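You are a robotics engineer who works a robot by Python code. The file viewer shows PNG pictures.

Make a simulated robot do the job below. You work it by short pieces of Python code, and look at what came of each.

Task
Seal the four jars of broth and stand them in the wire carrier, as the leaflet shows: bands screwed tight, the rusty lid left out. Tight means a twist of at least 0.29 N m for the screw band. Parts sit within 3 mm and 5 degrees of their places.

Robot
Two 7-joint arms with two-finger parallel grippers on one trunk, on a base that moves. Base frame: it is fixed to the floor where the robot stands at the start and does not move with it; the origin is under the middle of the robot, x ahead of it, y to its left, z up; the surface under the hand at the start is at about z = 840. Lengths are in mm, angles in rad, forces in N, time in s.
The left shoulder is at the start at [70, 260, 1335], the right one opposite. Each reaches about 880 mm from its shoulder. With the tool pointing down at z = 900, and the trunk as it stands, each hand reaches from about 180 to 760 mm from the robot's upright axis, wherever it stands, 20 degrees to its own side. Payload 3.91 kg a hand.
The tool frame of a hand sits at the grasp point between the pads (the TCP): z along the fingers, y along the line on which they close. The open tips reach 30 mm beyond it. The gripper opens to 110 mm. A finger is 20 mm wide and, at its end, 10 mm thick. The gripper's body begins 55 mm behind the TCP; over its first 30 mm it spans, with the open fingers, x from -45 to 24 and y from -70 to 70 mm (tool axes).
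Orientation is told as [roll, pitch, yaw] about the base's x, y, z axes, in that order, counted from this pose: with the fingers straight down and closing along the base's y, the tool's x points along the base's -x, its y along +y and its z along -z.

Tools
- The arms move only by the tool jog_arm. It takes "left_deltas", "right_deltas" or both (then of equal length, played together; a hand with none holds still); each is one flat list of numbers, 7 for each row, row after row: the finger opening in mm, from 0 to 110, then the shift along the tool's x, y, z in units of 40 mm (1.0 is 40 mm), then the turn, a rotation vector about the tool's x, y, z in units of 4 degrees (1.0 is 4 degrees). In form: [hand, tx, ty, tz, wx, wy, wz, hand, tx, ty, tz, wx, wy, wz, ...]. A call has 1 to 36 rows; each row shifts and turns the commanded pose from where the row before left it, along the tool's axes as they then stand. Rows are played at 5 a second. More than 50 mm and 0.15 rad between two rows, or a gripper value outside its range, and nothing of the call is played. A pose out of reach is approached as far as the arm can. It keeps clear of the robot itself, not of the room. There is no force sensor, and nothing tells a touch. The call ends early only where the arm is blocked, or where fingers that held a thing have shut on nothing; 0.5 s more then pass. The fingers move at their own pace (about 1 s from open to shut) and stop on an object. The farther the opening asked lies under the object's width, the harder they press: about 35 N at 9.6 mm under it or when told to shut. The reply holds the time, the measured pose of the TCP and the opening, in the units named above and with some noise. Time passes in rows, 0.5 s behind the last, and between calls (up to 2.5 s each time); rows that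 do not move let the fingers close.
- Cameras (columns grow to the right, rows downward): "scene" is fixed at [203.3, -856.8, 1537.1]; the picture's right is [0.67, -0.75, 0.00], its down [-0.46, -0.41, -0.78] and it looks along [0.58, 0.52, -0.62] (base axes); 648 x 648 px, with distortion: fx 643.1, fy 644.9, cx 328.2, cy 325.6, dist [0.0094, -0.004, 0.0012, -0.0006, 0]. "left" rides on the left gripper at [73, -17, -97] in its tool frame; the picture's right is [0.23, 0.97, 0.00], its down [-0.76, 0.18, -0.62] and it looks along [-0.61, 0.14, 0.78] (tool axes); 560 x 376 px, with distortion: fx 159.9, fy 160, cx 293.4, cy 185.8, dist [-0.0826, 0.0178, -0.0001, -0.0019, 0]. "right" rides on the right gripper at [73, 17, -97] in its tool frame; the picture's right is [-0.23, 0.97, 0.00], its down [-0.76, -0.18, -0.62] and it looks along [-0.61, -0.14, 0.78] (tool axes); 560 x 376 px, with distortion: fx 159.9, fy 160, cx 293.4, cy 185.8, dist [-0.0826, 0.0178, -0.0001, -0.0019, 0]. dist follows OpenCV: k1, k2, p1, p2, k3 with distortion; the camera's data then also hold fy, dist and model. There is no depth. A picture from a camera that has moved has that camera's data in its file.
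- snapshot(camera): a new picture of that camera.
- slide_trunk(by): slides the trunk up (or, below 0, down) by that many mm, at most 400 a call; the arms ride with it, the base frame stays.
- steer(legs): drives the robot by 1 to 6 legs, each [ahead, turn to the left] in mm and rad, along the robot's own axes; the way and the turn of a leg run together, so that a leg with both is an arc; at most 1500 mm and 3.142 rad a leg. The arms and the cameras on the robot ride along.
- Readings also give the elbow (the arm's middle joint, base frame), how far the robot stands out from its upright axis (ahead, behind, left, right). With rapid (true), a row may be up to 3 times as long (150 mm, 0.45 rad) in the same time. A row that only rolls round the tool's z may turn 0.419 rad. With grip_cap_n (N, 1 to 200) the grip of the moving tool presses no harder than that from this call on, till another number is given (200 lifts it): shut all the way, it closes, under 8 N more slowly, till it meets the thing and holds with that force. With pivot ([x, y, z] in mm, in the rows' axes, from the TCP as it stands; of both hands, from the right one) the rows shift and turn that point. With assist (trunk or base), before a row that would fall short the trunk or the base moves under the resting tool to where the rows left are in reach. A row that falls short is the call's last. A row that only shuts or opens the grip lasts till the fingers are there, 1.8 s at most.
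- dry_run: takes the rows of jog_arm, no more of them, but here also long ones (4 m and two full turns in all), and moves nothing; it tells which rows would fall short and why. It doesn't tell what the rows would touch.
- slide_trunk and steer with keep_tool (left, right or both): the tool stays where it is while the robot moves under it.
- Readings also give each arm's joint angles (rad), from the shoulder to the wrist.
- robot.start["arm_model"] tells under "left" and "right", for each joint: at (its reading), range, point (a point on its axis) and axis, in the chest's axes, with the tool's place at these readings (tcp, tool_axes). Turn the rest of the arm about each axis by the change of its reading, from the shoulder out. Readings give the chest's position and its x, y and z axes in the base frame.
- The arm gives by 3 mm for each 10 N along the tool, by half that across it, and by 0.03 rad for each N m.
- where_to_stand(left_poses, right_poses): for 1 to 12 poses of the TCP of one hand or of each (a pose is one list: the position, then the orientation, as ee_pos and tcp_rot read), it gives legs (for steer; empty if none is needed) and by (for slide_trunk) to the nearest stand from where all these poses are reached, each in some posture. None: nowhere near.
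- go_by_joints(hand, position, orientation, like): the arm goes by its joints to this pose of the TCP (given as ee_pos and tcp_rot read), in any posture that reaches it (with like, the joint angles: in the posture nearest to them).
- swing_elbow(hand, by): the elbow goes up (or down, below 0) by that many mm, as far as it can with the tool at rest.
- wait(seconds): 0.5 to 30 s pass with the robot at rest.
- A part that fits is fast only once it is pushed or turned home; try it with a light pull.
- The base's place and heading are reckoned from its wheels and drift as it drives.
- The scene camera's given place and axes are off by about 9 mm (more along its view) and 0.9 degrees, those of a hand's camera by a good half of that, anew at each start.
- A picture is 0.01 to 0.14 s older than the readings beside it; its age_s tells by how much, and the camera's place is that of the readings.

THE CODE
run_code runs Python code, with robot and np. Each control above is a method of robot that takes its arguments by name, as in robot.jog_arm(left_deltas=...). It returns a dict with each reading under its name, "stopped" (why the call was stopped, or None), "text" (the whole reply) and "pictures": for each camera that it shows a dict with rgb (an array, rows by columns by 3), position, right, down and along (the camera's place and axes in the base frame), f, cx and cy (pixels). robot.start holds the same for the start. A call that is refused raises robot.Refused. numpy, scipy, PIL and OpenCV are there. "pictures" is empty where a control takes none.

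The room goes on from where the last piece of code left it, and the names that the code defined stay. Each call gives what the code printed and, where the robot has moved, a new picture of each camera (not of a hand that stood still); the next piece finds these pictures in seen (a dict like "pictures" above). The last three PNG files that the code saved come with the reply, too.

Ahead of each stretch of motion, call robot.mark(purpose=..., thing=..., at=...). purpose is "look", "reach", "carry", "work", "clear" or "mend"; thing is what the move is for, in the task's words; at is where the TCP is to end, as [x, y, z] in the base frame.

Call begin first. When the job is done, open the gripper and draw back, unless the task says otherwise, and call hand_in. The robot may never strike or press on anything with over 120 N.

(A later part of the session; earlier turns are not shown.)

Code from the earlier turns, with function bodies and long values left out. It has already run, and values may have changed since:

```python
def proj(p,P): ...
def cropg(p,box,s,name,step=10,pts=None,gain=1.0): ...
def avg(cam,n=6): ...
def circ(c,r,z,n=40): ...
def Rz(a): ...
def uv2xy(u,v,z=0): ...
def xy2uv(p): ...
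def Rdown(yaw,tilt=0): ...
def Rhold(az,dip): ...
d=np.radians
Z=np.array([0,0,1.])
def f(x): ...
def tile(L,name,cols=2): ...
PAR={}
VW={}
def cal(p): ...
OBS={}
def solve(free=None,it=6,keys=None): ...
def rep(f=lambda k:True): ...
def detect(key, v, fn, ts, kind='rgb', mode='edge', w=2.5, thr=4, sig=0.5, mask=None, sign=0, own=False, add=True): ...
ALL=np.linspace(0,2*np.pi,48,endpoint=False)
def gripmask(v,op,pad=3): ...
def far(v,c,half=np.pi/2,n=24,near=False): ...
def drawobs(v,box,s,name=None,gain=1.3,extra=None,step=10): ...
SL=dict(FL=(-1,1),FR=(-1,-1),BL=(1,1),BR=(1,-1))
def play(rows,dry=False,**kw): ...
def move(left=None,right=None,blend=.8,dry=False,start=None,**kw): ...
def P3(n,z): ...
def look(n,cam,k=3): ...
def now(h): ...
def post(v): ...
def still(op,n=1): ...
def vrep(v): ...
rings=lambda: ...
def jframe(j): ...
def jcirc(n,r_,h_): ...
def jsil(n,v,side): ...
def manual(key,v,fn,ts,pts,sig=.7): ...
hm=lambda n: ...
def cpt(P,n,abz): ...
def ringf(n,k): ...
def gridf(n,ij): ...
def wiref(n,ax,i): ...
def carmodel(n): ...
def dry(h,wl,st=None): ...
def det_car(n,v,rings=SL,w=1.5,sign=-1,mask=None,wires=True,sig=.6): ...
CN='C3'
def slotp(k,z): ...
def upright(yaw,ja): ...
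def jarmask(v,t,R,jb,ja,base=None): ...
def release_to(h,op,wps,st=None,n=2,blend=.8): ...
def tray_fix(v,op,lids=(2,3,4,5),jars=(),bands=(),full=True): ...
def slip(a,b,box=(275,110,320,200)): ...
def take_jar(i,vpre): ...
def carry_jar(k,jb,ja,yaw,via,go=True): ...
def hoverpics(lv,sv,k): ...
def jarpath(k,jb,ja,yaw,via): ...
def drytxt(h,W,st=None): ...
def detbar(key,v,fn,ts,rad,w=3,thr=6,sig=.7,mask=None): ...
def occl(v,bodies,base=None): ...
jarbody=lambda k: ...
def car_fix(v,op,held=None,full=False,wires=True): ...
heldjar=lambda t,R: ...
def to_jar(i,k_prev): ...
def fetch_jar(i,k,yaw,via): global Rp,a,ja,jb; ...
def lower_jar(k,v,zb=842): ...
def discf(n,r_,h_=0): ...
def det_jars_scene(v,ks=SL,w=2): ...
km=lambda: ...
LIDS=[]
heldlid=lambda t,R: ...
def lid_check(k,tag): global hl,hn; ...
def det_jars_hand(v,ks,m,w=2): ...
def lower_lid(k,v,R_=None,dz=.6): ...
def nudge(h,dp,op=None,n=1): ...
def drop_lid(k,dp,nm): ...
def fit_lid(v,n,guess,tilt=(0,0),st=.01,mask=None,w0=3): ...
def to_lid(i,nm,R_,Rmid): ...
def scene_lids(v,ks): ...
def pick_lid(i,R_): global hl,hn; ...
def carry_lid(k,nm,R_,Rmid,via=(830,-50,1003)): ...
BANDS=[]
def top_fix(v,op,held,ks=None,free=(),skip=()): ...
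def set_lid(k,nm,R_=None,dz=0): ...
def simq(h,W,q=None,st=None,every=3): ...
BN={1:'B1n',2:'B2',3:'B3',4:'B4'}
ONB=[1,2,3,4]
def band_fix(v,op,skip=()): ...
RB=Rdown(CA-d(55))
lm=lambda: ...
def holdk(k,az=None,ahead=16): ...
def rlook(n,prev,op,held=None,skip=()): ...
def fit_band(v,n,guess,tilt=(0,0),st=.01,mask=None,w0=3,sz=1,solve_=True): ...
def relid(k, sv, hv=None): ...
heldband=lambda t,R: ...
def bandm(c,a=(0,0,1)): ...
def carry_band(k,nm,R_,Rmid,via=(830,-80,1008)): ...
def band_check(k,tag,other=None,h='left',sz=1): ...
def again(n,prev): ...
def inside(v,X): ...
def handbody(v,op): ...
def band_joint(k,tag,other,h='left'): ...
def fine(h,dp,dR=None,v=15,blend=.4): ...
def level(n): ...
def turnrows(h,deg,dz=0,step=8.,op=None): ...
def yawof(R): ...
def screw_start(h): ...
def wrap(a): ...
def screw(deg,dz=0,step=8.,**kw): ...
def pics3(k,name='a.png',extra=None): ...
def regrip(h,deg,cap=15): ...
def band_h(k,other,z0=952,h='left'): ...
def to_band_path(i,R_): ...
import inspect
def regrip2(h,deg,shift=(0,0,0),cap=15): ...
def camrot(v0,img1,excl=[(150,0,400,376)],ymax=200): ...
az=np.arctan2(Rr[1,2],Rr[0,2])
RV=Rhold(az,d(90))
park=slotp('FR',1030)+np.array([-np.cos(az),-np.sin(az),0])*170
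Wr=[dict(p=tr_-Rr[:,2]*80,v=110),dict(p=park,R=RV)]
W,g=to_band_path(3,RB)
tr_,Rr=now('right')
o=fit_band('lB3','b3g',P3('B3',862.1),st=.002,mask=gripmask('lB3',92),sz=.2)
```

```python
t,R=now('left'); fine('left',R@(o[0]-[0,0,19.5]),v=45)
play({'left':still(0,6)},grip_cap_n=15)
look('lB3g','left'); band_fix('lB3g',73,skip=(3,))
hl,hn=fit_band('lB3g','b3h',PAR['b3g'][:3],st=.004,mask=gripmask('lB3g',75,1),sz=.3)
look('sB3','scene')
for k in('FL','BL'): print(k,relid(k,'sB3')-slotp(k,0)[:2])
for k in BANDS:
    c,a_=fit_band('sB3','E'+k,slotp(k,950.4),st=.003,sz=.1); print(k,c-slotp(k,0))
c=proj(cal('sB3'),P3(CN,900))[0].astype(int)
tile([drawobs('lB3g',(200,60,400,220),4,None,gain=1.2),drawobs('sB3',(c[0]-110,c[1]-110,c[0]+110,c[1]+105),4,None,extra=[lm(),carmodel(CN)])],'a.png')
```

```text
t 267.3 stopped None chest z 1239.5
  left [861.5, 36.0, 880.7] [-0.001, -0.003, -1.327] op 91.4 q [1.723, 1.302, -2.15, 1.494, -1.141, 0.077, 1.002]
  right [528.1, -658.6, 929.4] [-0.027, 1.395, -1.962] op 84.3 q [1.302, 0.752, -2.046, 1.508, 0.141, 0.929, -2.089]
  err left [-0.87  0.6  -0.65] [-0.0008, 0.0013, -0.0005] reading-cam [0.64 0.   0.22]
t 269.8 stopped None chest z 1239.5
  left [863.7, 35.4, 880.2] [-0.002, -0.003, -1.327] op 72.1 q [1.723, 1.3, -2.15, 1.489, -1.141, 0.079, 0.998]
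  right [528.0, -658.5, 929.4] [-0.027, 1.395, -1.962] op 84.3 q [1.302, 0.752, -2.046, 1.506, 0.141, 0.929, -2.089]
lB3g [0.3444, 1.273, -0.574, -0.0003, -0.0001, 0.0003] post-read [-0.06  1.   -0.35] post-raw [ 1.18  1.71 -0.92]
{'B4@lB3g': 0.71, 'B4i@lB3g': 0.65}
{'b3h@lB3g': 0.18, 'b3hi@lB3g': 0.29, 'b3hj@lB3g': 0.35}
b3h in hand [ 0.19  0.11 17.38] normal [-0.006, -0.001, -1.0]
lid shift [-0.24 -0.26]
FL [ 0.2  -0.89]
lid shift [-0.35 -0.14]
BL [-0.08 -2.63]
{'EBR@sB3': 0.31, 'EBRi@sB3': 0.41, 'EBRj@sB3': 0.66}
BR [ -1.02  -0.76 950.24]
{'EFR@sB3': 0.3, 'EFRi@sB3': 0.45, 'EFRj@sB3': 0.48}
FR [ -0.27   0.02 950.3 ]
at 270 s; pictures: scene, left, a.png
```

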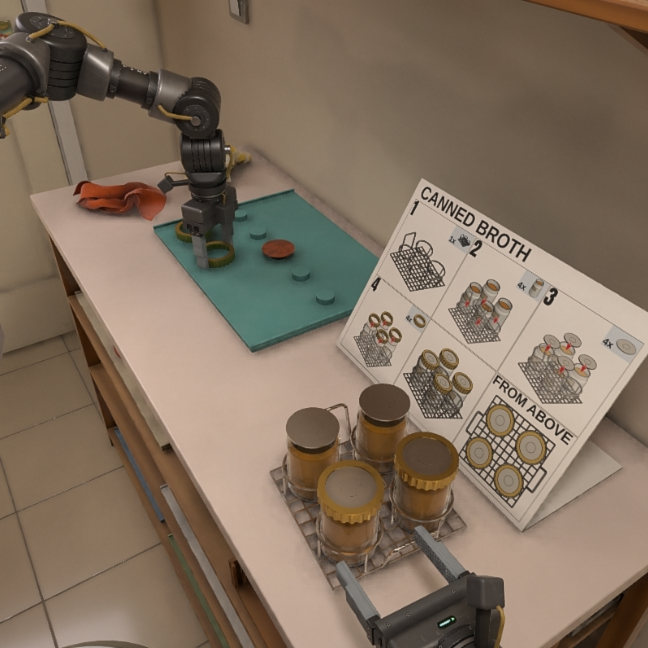

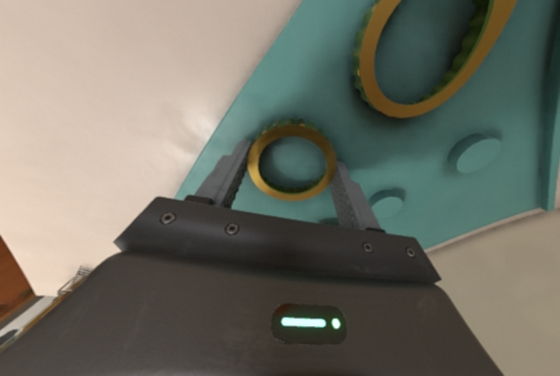

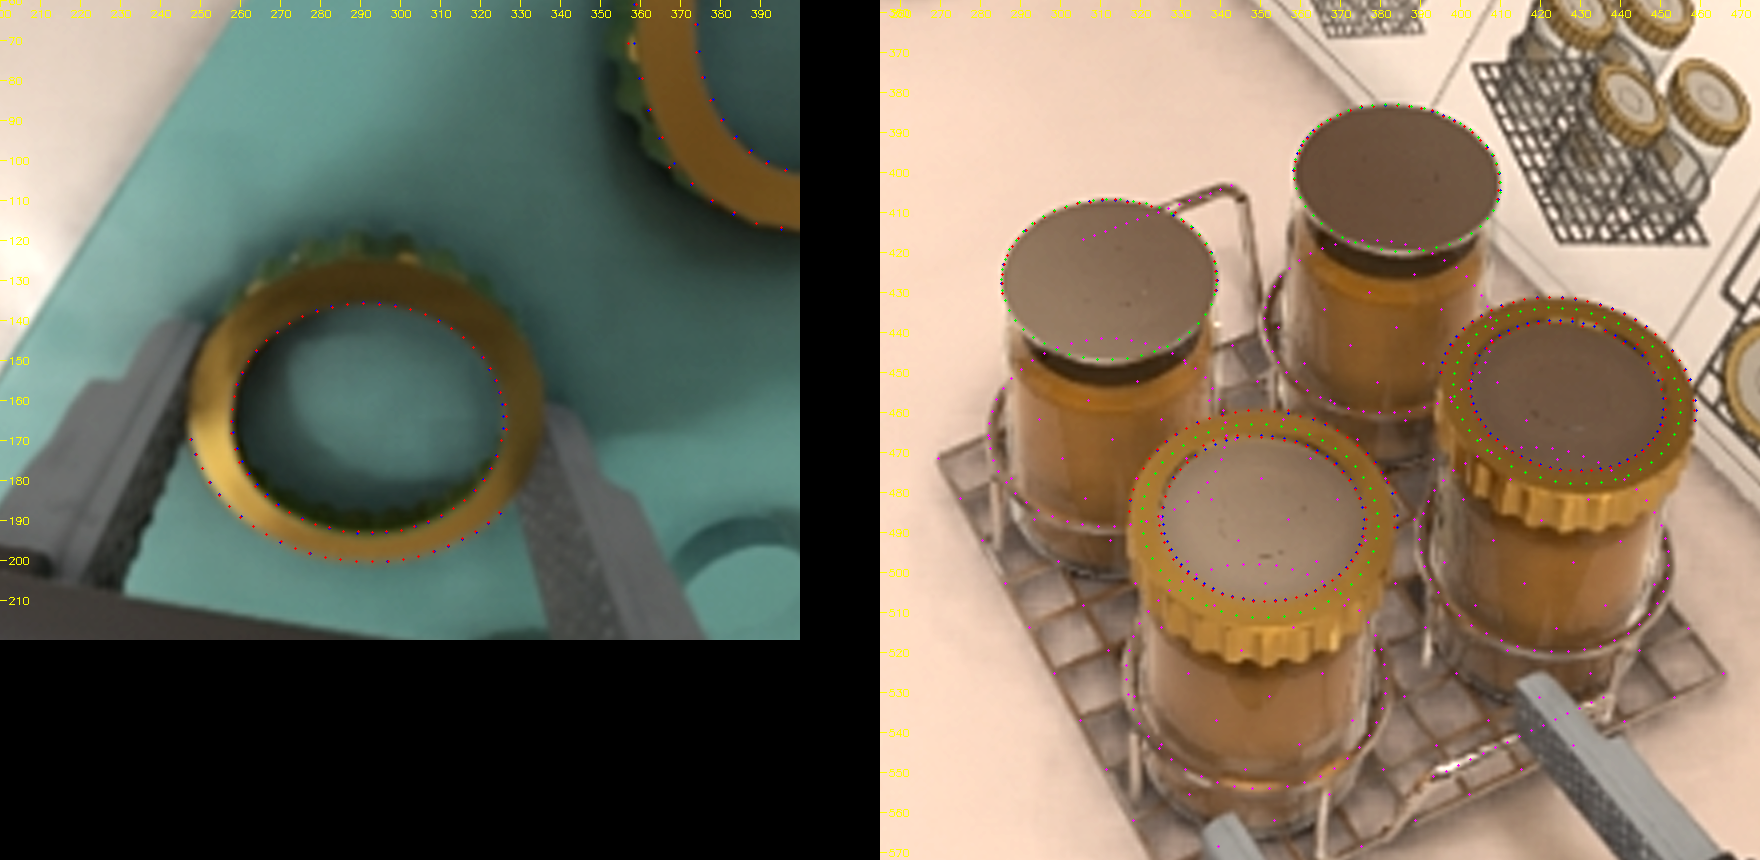

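```python
ONB.remove(3)
def top_fix(v,op,held,ks=None,free=(),skip=()):
    for it in range(4):
        hb_=[held(*post(v))] if held else []; w=[4,2.5,1.5,1.5][it]; gm=gripmask(v,op)
        m=occl(v,[jarbody(k) for k in SL]+hb_,gm)
        for k in SL: detbar('ring'+k,v,ringf(CN,k),ALL,1.6,w=w,mask=m,sig=1)
        if it:
          for ax in(0,1):
            for i in range(-5,6): detbar(f'w{ax}{i}',v,wiref(CN,ax,i),np.arange(-4.75,5,.5),1.,w=min(w,2),mask=m,sig=1.3)
        cp=cal(v)['position']
        for k in LIDS:
            if k in skip: continue
            nearer=[np.vstack([circ(PAR['F'+j][:2],38,z) for z in(933,952)]) for j in SL if np.linalg.norm(slotp(j,950)-cp)<np.linalg.norm(slotp(k,950)-cp)]
            mm=occl(v,hb_+nearer,gm)
            if 'E'+k in PAR:
                n='E'+k; detect(n,v,discf(n,37.),far(v,PAR[n],1.5,32),w=w,thr=5,sig=.8,mask=mm); detect(n+'i',v,discf(n,PAR['bi'][0]),far(v,PAR[n],1.6,32,near=True),w=min(w,2.5),thr=5,sig=.8,mask=mm)
            else: detect('F'+k,v,discf('F'+k,32.7),far(v,PAR['F'+k],1.7),w=w,thr=5,sig=.9,mask=mm)
        solve(['v_'+v]+list(free),it=2)
    print(v,PAR['v_'+v].round(4).tolist(),'post-read',post(v)[0]-VW[v]['read'][0],'post-raw',post(v)[0]-VW[v]['raw'][0]); rep(lambda k:k[1]==v and k[0][0]!='w')
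rlook('rp1','rhFR',84)
t,R=now('left'); R_=Rdown(d(-68)); tgt=P3('FBL',970)-R_@hl
W=[dict(p=t+Z*30,v=110),dict(p=uv2xy(815,-80,1008),R=R_),dict(p=tgt+Z*20+uv2xy(0,20),R=R_),dict(p=tgt,v=70)]
print(yawof(R)); q=simq('left',W)
simq('left',[dict(R=Rz(-d(60*i))@R_,w=1.) for i in range(1,6)],q,(tgt-Z*15,R_),every=5)
print({k:PAR['K'+k]-slotp(k,0)[:2] for k in SL},{k:PAR['F'+k][:2]-slotp(k,0)[:2] for k in SL})
tile([drawobs('rp1',(230,50,430,210),5,None,gain=1.2,extra=[lm()])],'a.png')
```

```text
rp1 [0.3486, -6.4121, -2.9865, 0.0112, -0.0021, -0.0004] post-read [ 0.1  -4.9  -2.47] post-raw [ 1.48 -6.24 -0.95]
{'ringFR@rp1': 0.73, 'ringBL@rp1': 0.12, 'ringBR@rp1': 0.6, 'EBR@rp1': 0.92, 'EBRi@rp1': 0.4, 'EFR@rp1': 0.71, 'EFRi@rp1': 0.55, 'EBL@rp1': 0.49, 'EBLi@rp1': 0.7, 'EFL@rp1': 0.52, 'EFLi@rp1': 0.52}
-1.3275412286650647
0 [ 1.71  1.3  -2.13  1.49 -1.15  0.08  0.99] 0.0 elbow [ 613.  327. 1241.] j5 [ 819.  264. 1149.] j6 [ 822.  268. 1071.]
3 [ 1.76  1.3  -2.05  1.59 -1.27  0.05  1.09] 0.0 elbow [ 613.  327. 1249.] j5 [ 819.  237. 1183.] j6 [ 821.  240. 1106.]
6 [ 1.79  1.14 -1.97  1.82 -1.35  0.04  1.53] 0.0 elbow [ 659.  287. 1267.] j5 [ 816.  121. 1219.] j6 [ 819.  122. 1141.]
9 [ 1.82  0.88 -1.92  1.91 -1.37  0.1   1.93] 0.0 elbow [ 715.  208. 1295.] j5 [ 809.   -2. 1253.] j6 [ 816.   -1. 1176.]
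12 [ 1.84  0.57 -1.89  1.84 -1.35  0.17  2.19] 0.0 elbow [ 753.  100. 1319.] j5 [ 800. -125. 1274.] j6 [ 813. -125. 1198.]
15 [ 1.82  0.24 -1.89  1.59 -1.31  0.24  2.28] 0.0 elbow [ 758.  -23. 1323.] j5 [ 790. -249. 1272.] j6 [ 808. -250. 1197.]
18 [ 1.79  0.09 -1.92  1.42 -1.28  0.27  2.28] 0.0 elbow [ 749.  -82. 1312.] j5 [ 786. -306. 1255.] j6 [ 806. -306. 1181.]
0 [ 1.76  0.07 -1.95  1.4  -1.25  0.25  2.27] 0.0 elbow [ 749.  -87. 1301.] j5 [ 787. -309. 1238.] j6 [ 806. -310. 1162.]
5 [ 1.82  0.05 -2.06  1.43 -1.13  0.32  1.55] 0.0 elbow [ 744.  -92. 1321.] j5 [ 782. -307. 1236.] j6 [ 806. -310. 1162.]
10 [ 1.89  0.02 -2.19  1.46 -1.    0.38  0.65] 0.0 elbow [ 736. -100. 1340.] j5 [ 778. -305. 1234.] j6 [ 806. -310. 1162.]
15 [ 1.93 -0.01 -2.28  1.48 -0.88  0.42 -0.26] 0.0 elbow [ 729. -108. 1355.] j5 [ 775. -303. 1233.] j6 [ 806. -310. 1162.]
20 [ 1.97 -0.04 -2.36  1.49 -0.79  0.45 -1.19] 0.0 elbow [ 722. -115. 1366.] j5 [ 774. -301. 1232.] j6 [ 806. -310. 1162.]
25 [ 2.   -0.07 -2.43  1.51 -0.7   0.48 -2.11] 0.0 elbow [ 715. -122. 1374.] j5 [ 773. -299. 1231.] j6 [ 806. -310. 1162.]
30 [ 2.01 -0.07 -2.44  1.51 -0.68  0.48 -2.68] 0.0 elbow [ 714. -124. 1376.] j5 [ 772. -298. 1231.] j6 [ 806. -310. 1162.]
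{'FL': array([ 0.48, -0.84]), 'FR': array([ 0.58, -0.27]), 'BL': array([ 0.45, -1.86]), 'BR': array([-1.13, -0.41])} {'FL': array([ 0.45, -0.63]), 'FR': array([-0.65,  0.89]), 'BL': array([ 0.27, -2.49]), 'BR': array([-0.24, -0.13])}
at 270 s; pictures: a.png
```

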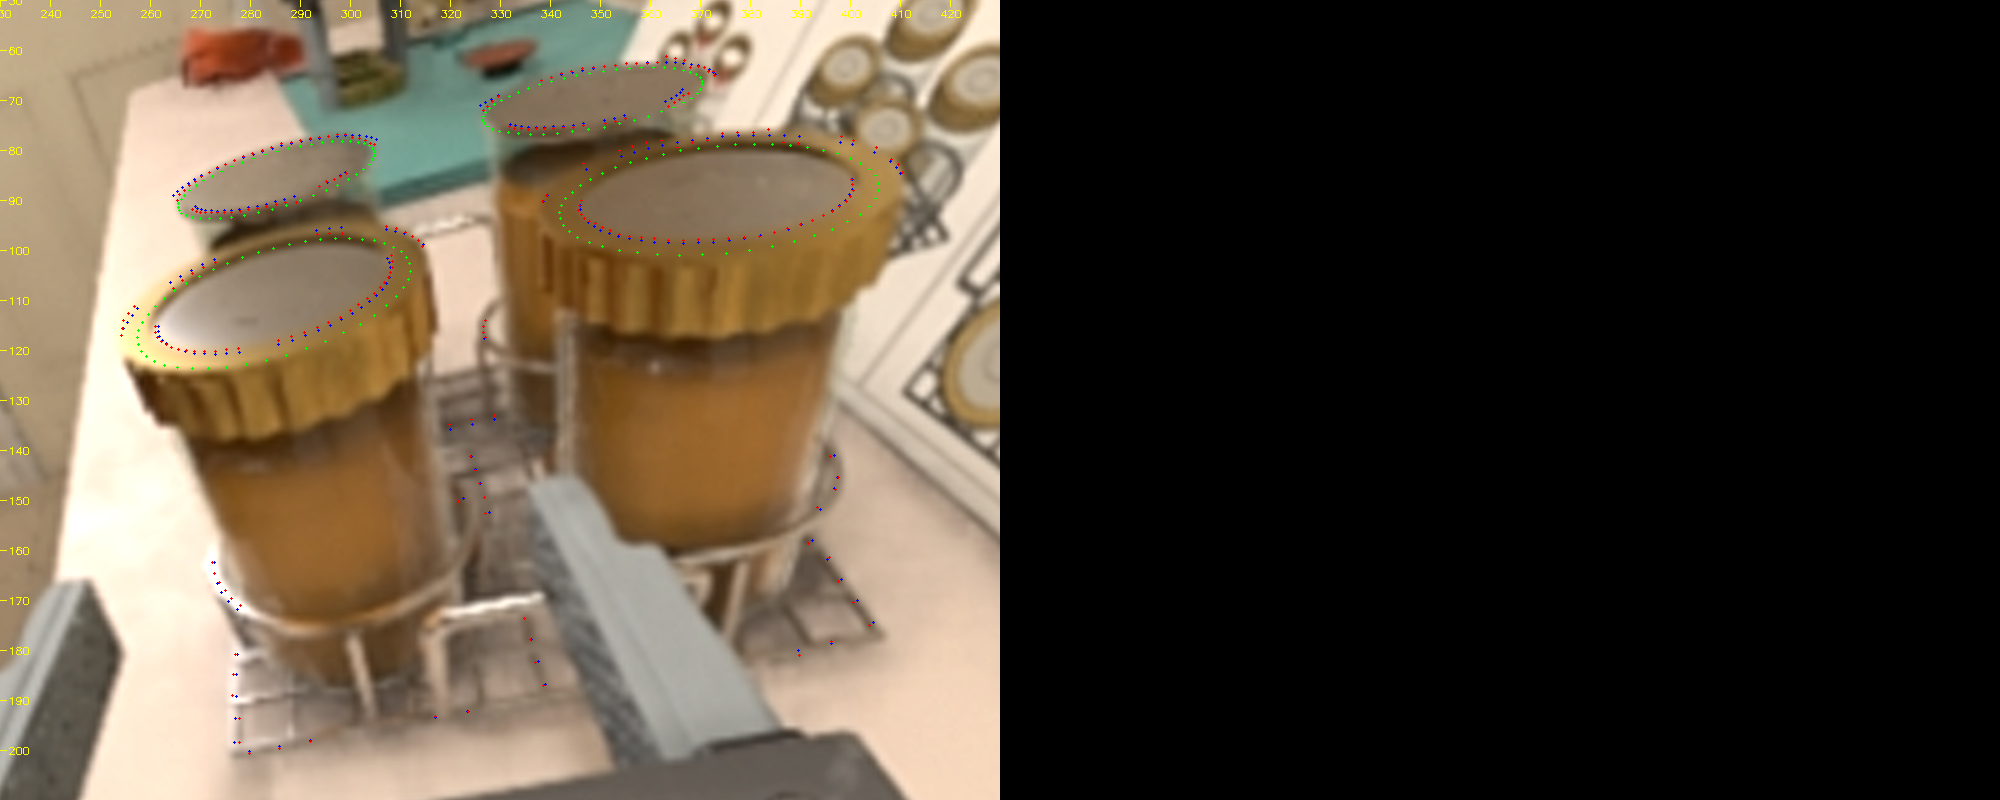

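```python
print([k for k in OBS if k[0][0]=='E'])
for k in [k for k in OBS if k[0][0]=='E' and k[0][1:3] in SL]: OBS.pop(k)
for k in [k for k in OBS if k[1]=='rp1']: OBS.pop(k)
src=inspect.getsource(top_fix).replace("'E'+k","'Q_'+k"); exec(src)
for k in BANDS:
    c,a_=fit_band('sB3','Q_'+k,slotp(k,950.4),st=.003,sz=.1); print(k,c-slotp(k,0),a_)
rlook('rp1','rhFR',84)
tile([drawobs('rp1',(230,50,430,210),5,None,gain=1.2,extra=[lm()])],'a.png',1)
```

```text
[('EBR', 'lloBR'), ('EBRn', 'lloBR'), ('EFR', 'lloFR'), ('EFRn', 'lloFR'), ('EBL', 'lloBL'), ('EBLn', 'lloBL'), ('EFL', 'lloFL'), ('EFLn', 'lloFL'), ('EBR', 'sB3'), ('EBRi', 'sB3'), ('EBRj', 'sB3'), ('EFR', 'sB3'), ('EFRi', 'sB3'), ('EFRj', 'sB3'), ('EBR', 'rp1'), ('EBRi', 'rp1'), ('EFR', 'rp1'), ('EFRi', 'rp1'), ('EBL', 'rp1'), ('EBLi', 'rp1'), ('EFL', 'rp1'), ('EFLi', 'rp1')]
{'Q_BR@sB3': 0.24, 'Q_BRi@sB3': 0.28, 'Q_BRj@sB3': 0.66}
BR [ -1.53  -1.08 950.4 ] [-0. -0.  1.]
{'Q_FR@sB3': 0.37, 'Q_FRi@sB3': 0.35, 'Q_FRj@sB3': 0.47}
FR [ -0.64  -0.08 950.41] [-0. -0.  1.]
rp1 [0.6563, -5.4848, -2.1569, 0.0017, -0.0005, 0.0008] post-read [ 0.15 -4.84 -2.53] post-raw [ 1.53 -6.19 -1.01]
{'ringFR@rp1': 0.6, 'ringBL@rp1': 0.37, 'ringBR@rp1': 0.62, 'Q_BR@rp1': 0.69, 'Q_BRi@rp1': 0.3, 'Q_FR@rp1': 0.55, 'Q_FRi@rp1': 0.37, 'FBL@rp1': 0.49, 'FFL@rp1': 0.39}
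at 270 s; pictures: a.png
```

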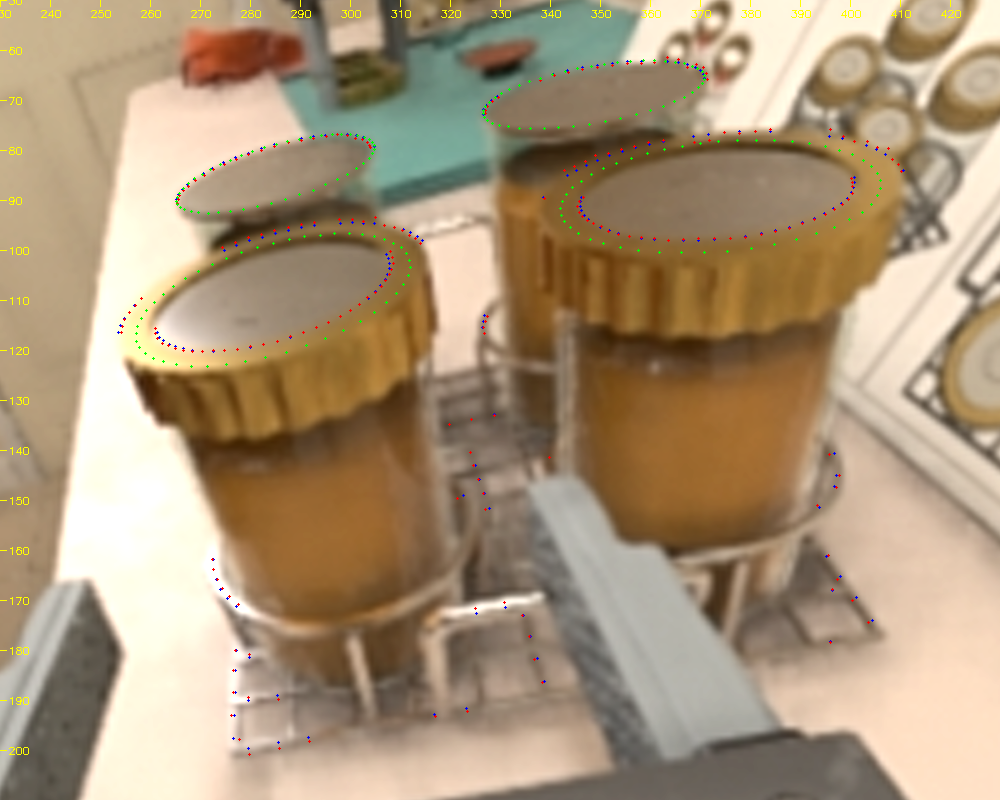

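```python
for k in('FL','BL'): PAR['F'+k][:2]=(PAR['F'+k][:2]+PAR['N'+k][:2])/2
carry_band('BL','screw band',Rdown(d(-58)),Rdown(d(-64)),via=(815,-80,1005))
o=band_check('BL','h'); o=band_joint('BL','h','rp1')
```

```text
21 every row is in reach
t 274.2 stopped None chest z 1239.1
  left [693.5, -517.0, 989.3] [0.002, -0.003, -1.012] op 72.1 q [1.822, 0.066, -1.986, 1.419, -1.215, 0.302, 2.475]
  right [528.0, -658.7, 929.4] [-0.027, 1.395, -1.962] op 84.3 q [1.304, 0.752, -2.046, 1.508, 0.141, 0.929, -2.089]
  err left [ 1.4  -0.87  1.82] [-0.0014, -0.0047, -0.0011] reading-cam [ 0.31 -0.13 -0.1 ]
lbhBL [0.4187, -1.0448, 0.0402, 0.0032, -0.0004, 0.0028] post-read [ 0.87 -0.8  -0.21] post-raw [ 0.08 -0.24  0.09]
{'ringFL@lbhBL': 0.45, 'ringFR@lbhBL': 0.57, 'ringBL@lbhBL': 0.41, 'ringBR@lbhBL': 0.13, 'Q_BR@lbhBL': 0.12, 'Q_BRi@lbhBL': 0.58, 'Q_FR@lbhBL': 0.3, 'Q_FRi@lbhBL': 0.61, 'FFL@lbhBL': 0.16}
{'GhBL@lbhBL': 0.33, 'GhBLi@lbhBL': 0.38, 'GhBLj@lbhBL': 0.78}
GhBL in hand [-0.14  0.19 17.67] normal [-0.008, -0.003, -1.0]
band top - lid top [ 2.32 -1.68 22.09] tilt [-0.004, -0.01]
{'FFL@lbhBL': 0.36, 'GhBL@lbhBL': 0.3, 'GhBLi@lbhBL': 0.47, 'GhBLj@lbhBL': 0.93, 'GhBL@obhBL': 0.38, 'GhBL@sbhBL': 0.55, 'GhBLi@sbhBL': 0.41, 'FBL@lbhBL': 0.17, 'GhBLi@obhBL': 0.27}
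band top - lid top [ 2.86 -2.53 21.36] tilt [-0.003, -0.002] in hand [-0.64  0.22 18.7 ] v [ 0.74 -1.51  0.39]
at 274 s; pictures: scene, left, a.png
```

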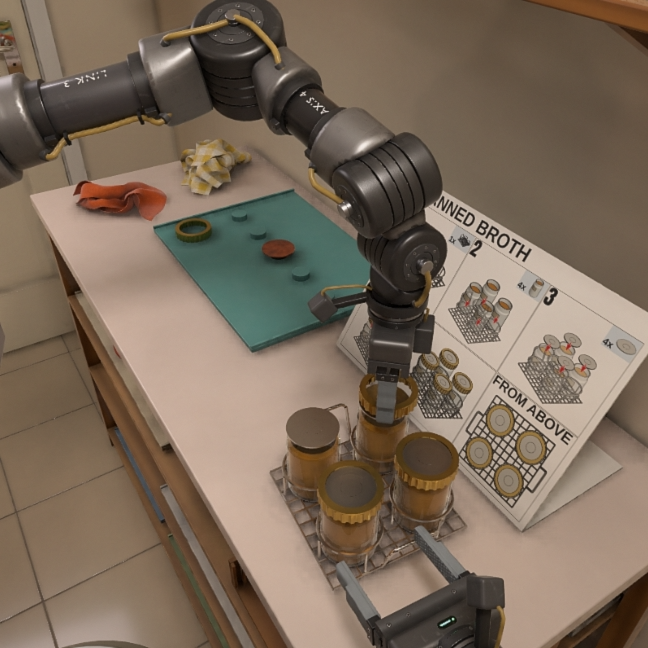

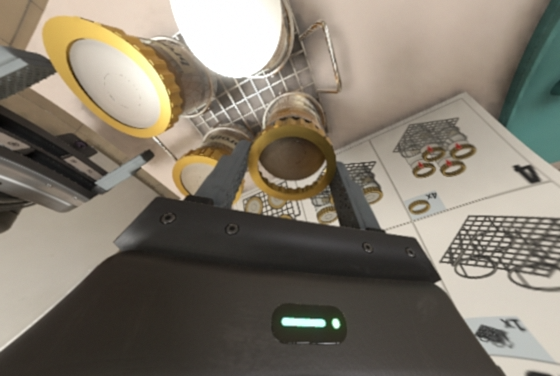

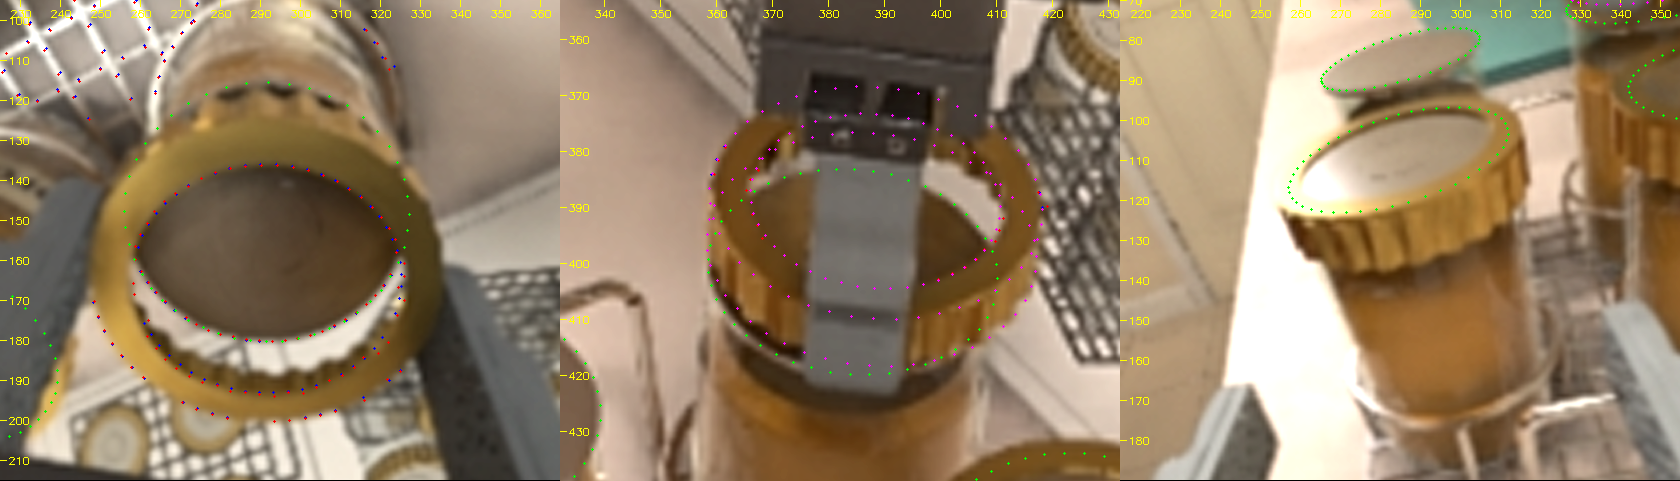

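```python
hl,hn=o
fine('left',[-2.6,2.3,-4.5],level('GhBL'))
o=band_check('BL','i'); o=band_joint('BL','i','rp1')
```

```text
t 275.2 stopped None chest z 1239.1
  left [690.0, -514.1, 984.6] [0.002, -0.003, -1.012] op 72.1 q [1.813, 0.073, -1.981, 1.44, -1.211, 0.284, 2.489]
  right [528.0, -658.6, 929.3] [-0.027, 1.395, -1.962] op 84.3 q [1.302, 0.752, -2.046, 1.508, 0.141, 0.929, -2.089]
  err left [-0.68  0.56 -0.07] [0.0016, -0.0024, 0.0005] reading-cam [ 0.47 -0.3   0.03]
lbiBL [0.6452, -1.2426, 0.1676, 0.0025, -0.0003, 0.0019] post-read [ 1.28 -1.16  0.09] post-raw [-0.16 -0.47 -0.  ]
{'ringFL@lbiBL': 0.42, 'ringFR@lbiBL': 0.61, 'ringBL@lbiBL': 0.65, 'ringBR@lbiBL': 0.2, 'Q_BR@lbiBL': 0.26, 'Q_BRi@lbiBL': 0.56, 'Q_FR@lbiBL': 0.31, 'Q_FRi@lbiBL': 0.64, 'FFL@lbiBL': 0.16}
{'GiBL@lbiBL': 0.46, 'GiBLi@lbiBL': 0.34, 'GiBLj@lbiBL': 0.52}
GiBL in hand [-0.29  0.1  17.96] normal [-0.002, 0.002, -1.0]
band top - lid top [-0.76  0.68 17.39] tilt [-0.003, -0.002]
{'FFL@lbiBL': 0.33, 'GiBL@lbiBL': 0.53, 'GiBLi@lbiBL': 0.42, 'GiBLj@lbiBL': 0.56, 'GiBL@obiBL': 0.29, 'GiBL@sbiBL': 0.5, 'GiBLi@sbiBL': 0.58, 'FBL@lbiBL': 0.38, 'GiBLi@obiBL': 0.29}
band top - lid top [-0.14 -0.07 16.95] tilt [-0.006, 0.005] in hand [-0.78  0.1  18.96] v [ 1.02 -1.6   0.74]
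at 275 s; pictures: scene, left, a.png
```

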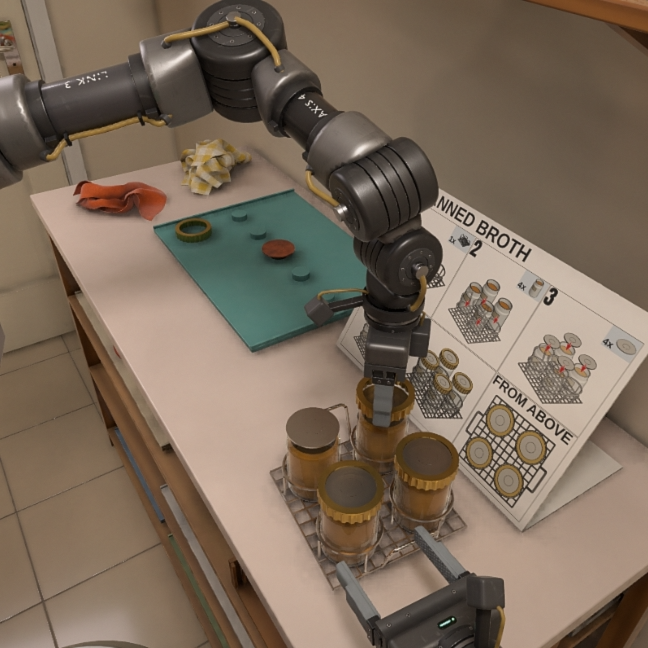

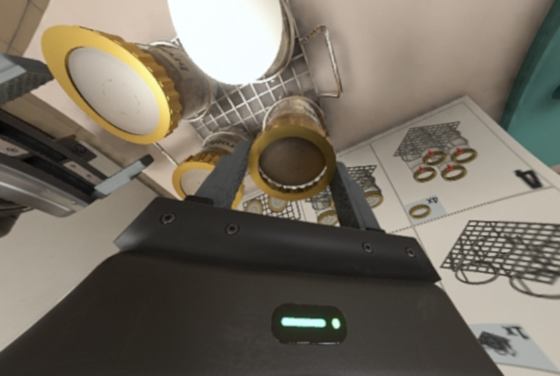

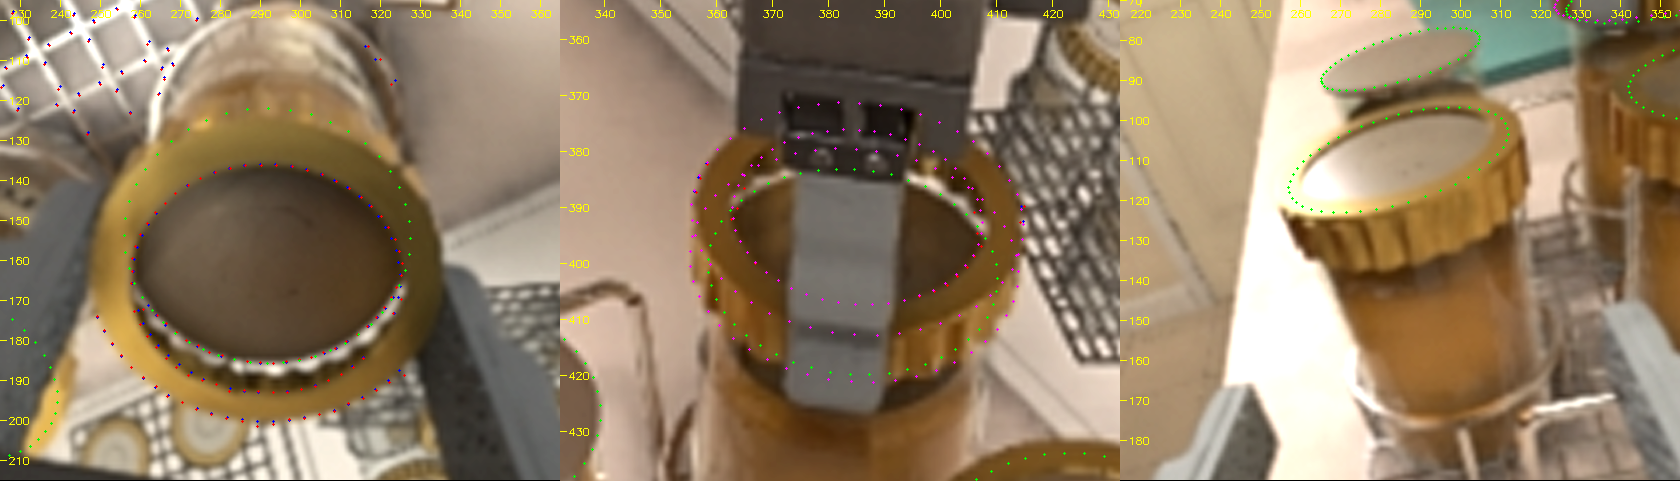

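```python
hl,hn=o
fine('left',[.3,.1,-12.5],v=12)
def pics3b(k,name='a.png',extra=None,rv_='rp1'):
    c=proj(cal('s0'),slotp(k,930))[0].astype(int); e=proj(cal(rv_),slotp(k,940))[0].astype(int)
    L=[cropg(avg('left',2),(215,80,365,225),3.6,None,gain=1.2),cropg(avg('scene',2),(c[0]-55,c[1]-50,c[0]+55,c[1]+56),4.9,None,gain=1.3),cropg(avg('right',2),(e[0]-45,e[1]-43,e[0]+45,e[1]+44),6,None,gain=1.2)]
    if name: tile((extra or [])+L,name,3)
    return L
zb=band_h('BL','rp1',957); L0=pics3b('BL')
```

```text
t 276.8 stopped None chest z 1238.9
  left [692.6, -514.4, 975.9] [-0.004, -0.006, -1.011] op 72.1 q [1.799, 0.075, -1.995, 1.436, -1.19, 0.278, 2.487]
  right [527.8, -657.7, 928.9] [-0.023, 1.397, -1.957] op 84.3 q [1.302, 0.752, -2.046, 1.508, 0.141, 0.929, -2.089]
  err left [ 1.22 -0.09  3.55] [-0.0063, 0.0045, 0.001] reading-cam [-0.36  0.45 -0.22]
   band top - lid top [ 0.26 -0.5   7.94]
at 277 s; pictures: scene, left, a.png
```

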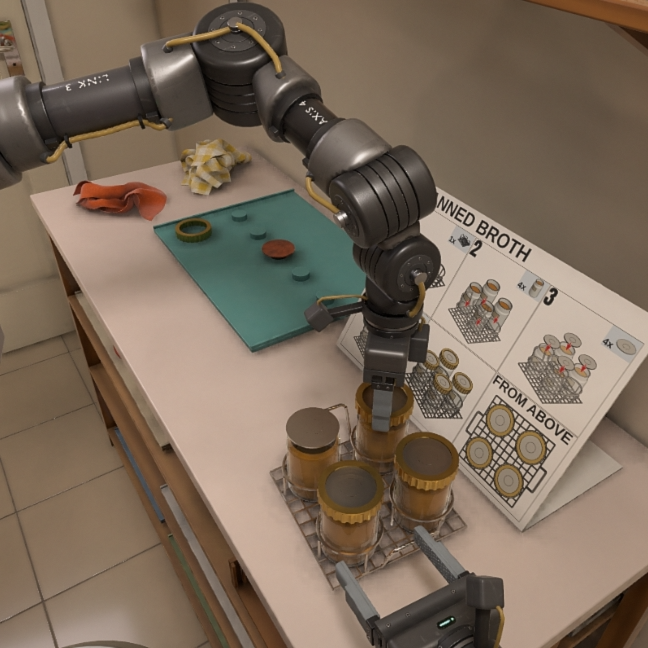

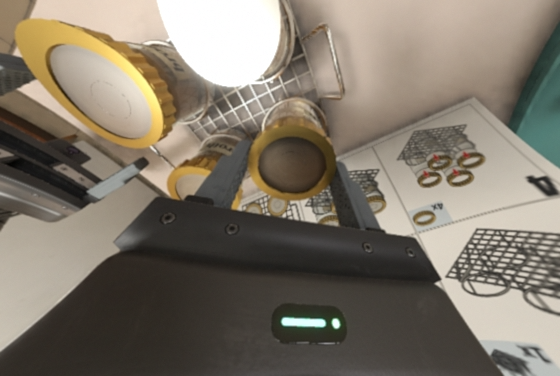

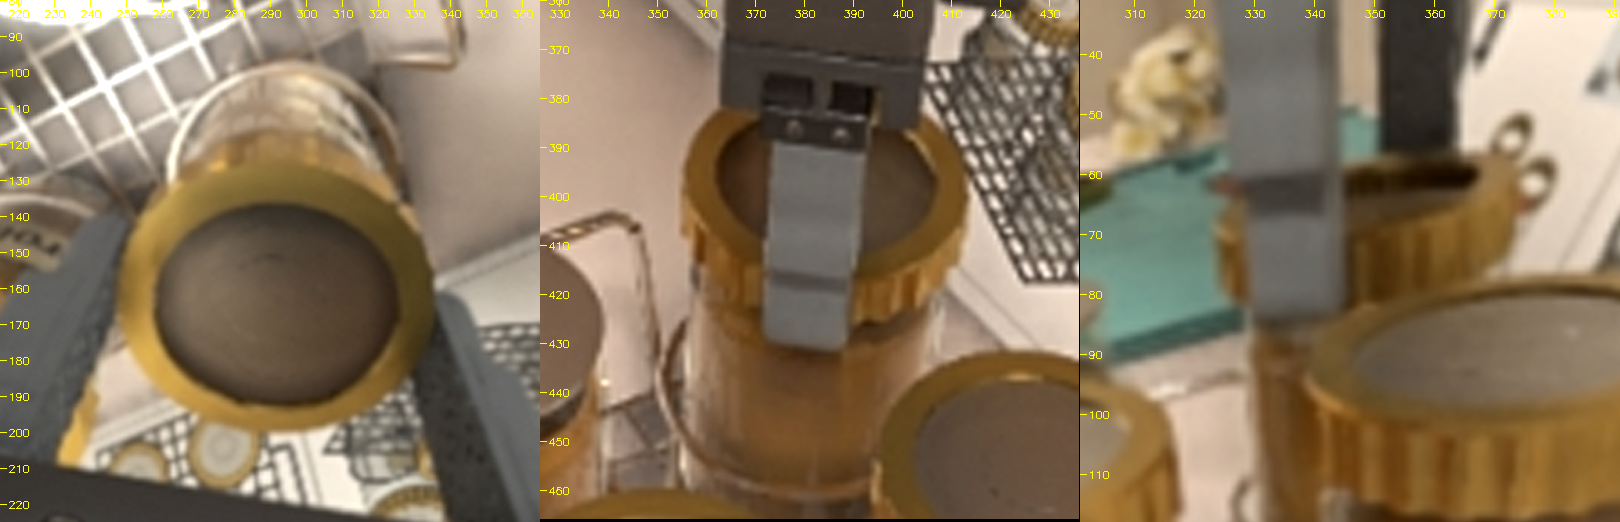

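```python
robot.mark(purpose='work',thing='screw band',at=(now('left')[0]-Z*4).tolist())
screw_start('left')
lag=screw(150,1.6); zb1=band_h('BL','rp1',954.7)
pics3b('BL',extra=L0)
```

```text
t 281.3 stopped None deg 150 fed 1.6 sunk 2.78 lag 0.0074 xy [-1.6  -0.22] op 72.1 j7 -0.002 | holder op 84.3 pos [528.1, -657.7, 928.7] az 1.2064
   band top - lid top [ 0.21 -0.84  6.87]
at 281 s; pictures: scene, left, a.png
```

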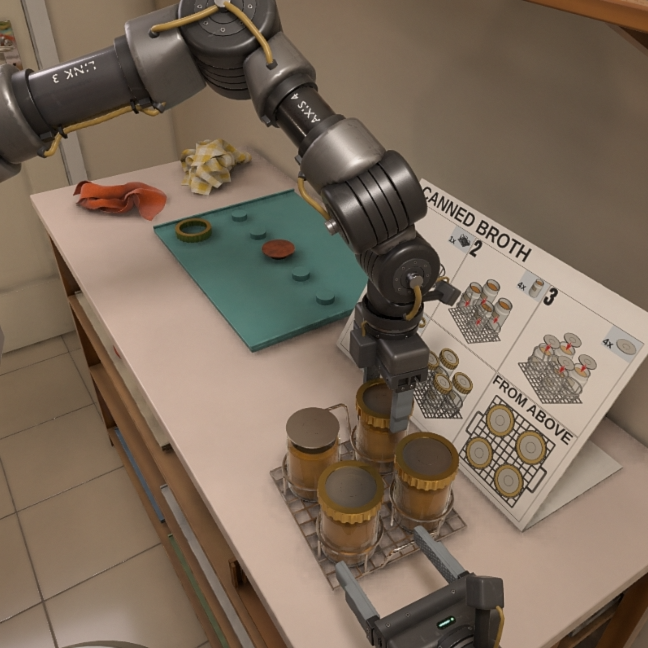

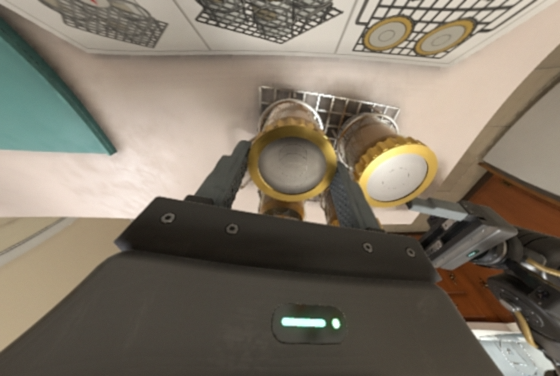

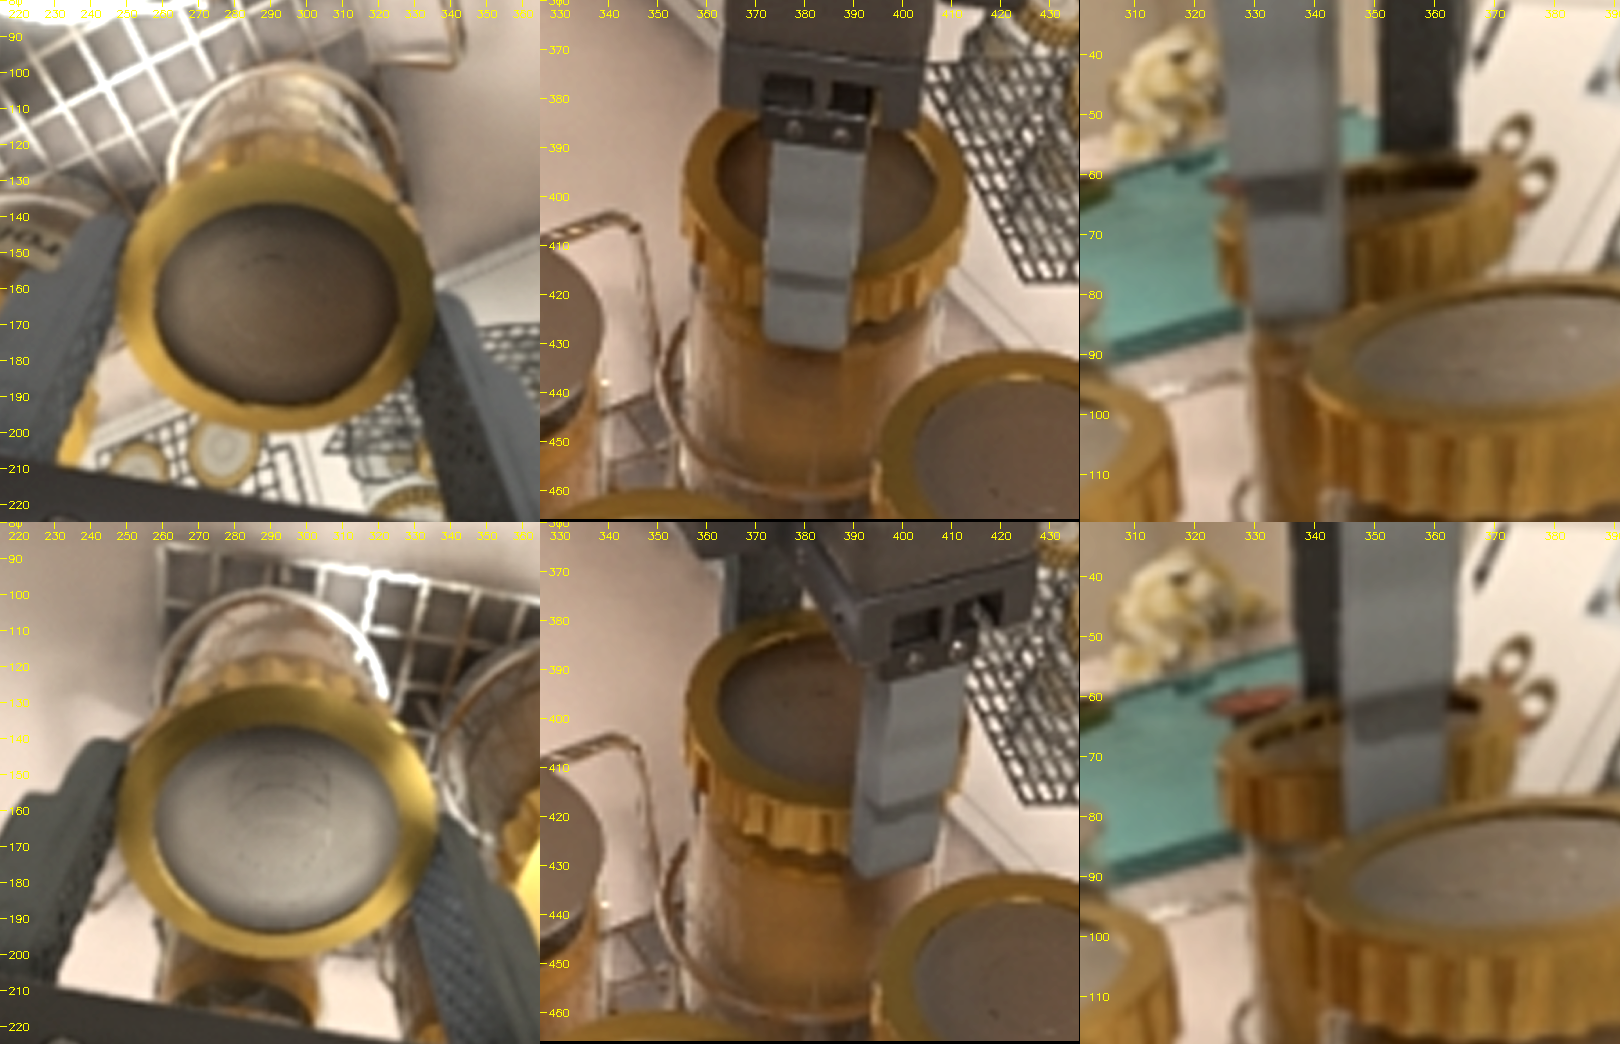

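```python
L0=pics3b('BL',None)
lag=screw(152,1.6); zb1=band_h('BL','rp1',952.7)
pics3b('BL',extra=L0)
W,g=to_band_path(4,RB); print(drytxt('left',W)); simq('left',W,every=4);
```

```text
t 285.6 stopped None deg 302 fed 3.2 sunk 4.63 lag 0.0058 xy [-0.7   0.59] op 72.0 j7 -2.621 | holder op 84.3 pos [528.0, -657.7, 928.8] az 1.2074
   band top - lid top [-0.2  -0.06  3.83]
(42, 'every row is in reach')
0 [ 1.94 -0.01 -2.29  1.5  -0.87  0.42 -2.63] 0.0 elbow [ 728. -107. 1357.] j5 [ 774. -300. 1233.] j6 [ 804. -307. 1162.]
4 [ 1.97  0.06 -2.21  1.54 -0.97  0.42 -2.43] 0.0 elbow [ 731.  -83. 1370.] j5 [ 773. -287. 1262.] j6 [ 804. -293. 1191.]
8 [ 1.93  0.18 -2.1   1.63 -1.09  0.33 -1.91] 0.0 elbow [ 745.  -41. 1358.] j5 [ 778. -254. 1266.] j6 [ 803. -258. 1192.]
12 [ 1.9   0.29 -2.03  1.71 -1.17  0.27 -1.37] 0.0 elbow [ 753.   -2. 1347.] j5 [ 781. -220. 1268.] j6 [ 802. -223. 1193.]
16 [ 1.89  0.39 -1.99  1.79 -1.23  0.22 -0.83] 0.0 elbow [ 756.   36. 1340.] j5 [ 783. -186. 1270.] j6 [ 800. -187. 1194.]
20 [ 1.89  0.59 -1.99  1.91 -1.26  0.17 -0.34] 0.0 elbow [ 747.  109. 1330.] j5 [ 789. -112. 1265.] j6 [ 802. -112. 1188.]
24 [ 1.9   0.87 -2.05  1.96 -1.29  0.11 -0.  ] 0.0 elbow [ 710.  210. 1312.] j5 [ 798.    1. 1252.] j6 [ 807.    3. 1175.]
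28 [ 1.92  1.13 -2.09  1.88 -1.34  0.08  0.23] 0.0 elbow [ 655.  287. 1289.] j5 [ 806.  115. 1239.] j6 [ 811.  118. 1162.]
32 [ 1.92  1.31 -2.09  1.65 -1.38  0.07  0.41] 0.0 elbow [ 606.  331. 1266.] j5 [ 813.  229. 1226.] j6 [ 816.  233. 1148.]
36 [ 1.86  1.38 -2.08  1.27 -1.37  0.12  0.54] 0.0 elbow [ 588.  343. 1253.] j5 [ 819.  339. 1212.] j6 [ 820.  348. 1135.]
40 [ 1.7   1.35 -2.06  1.12 -1.26  0.18  0.6 ] 0.0 elbow [ 597.  338. 1239.] j5 [ 820.  364. 1174.] j6 [ 821.  378. 1097.]
at 286 s; pictures: scene, left, a.png
```

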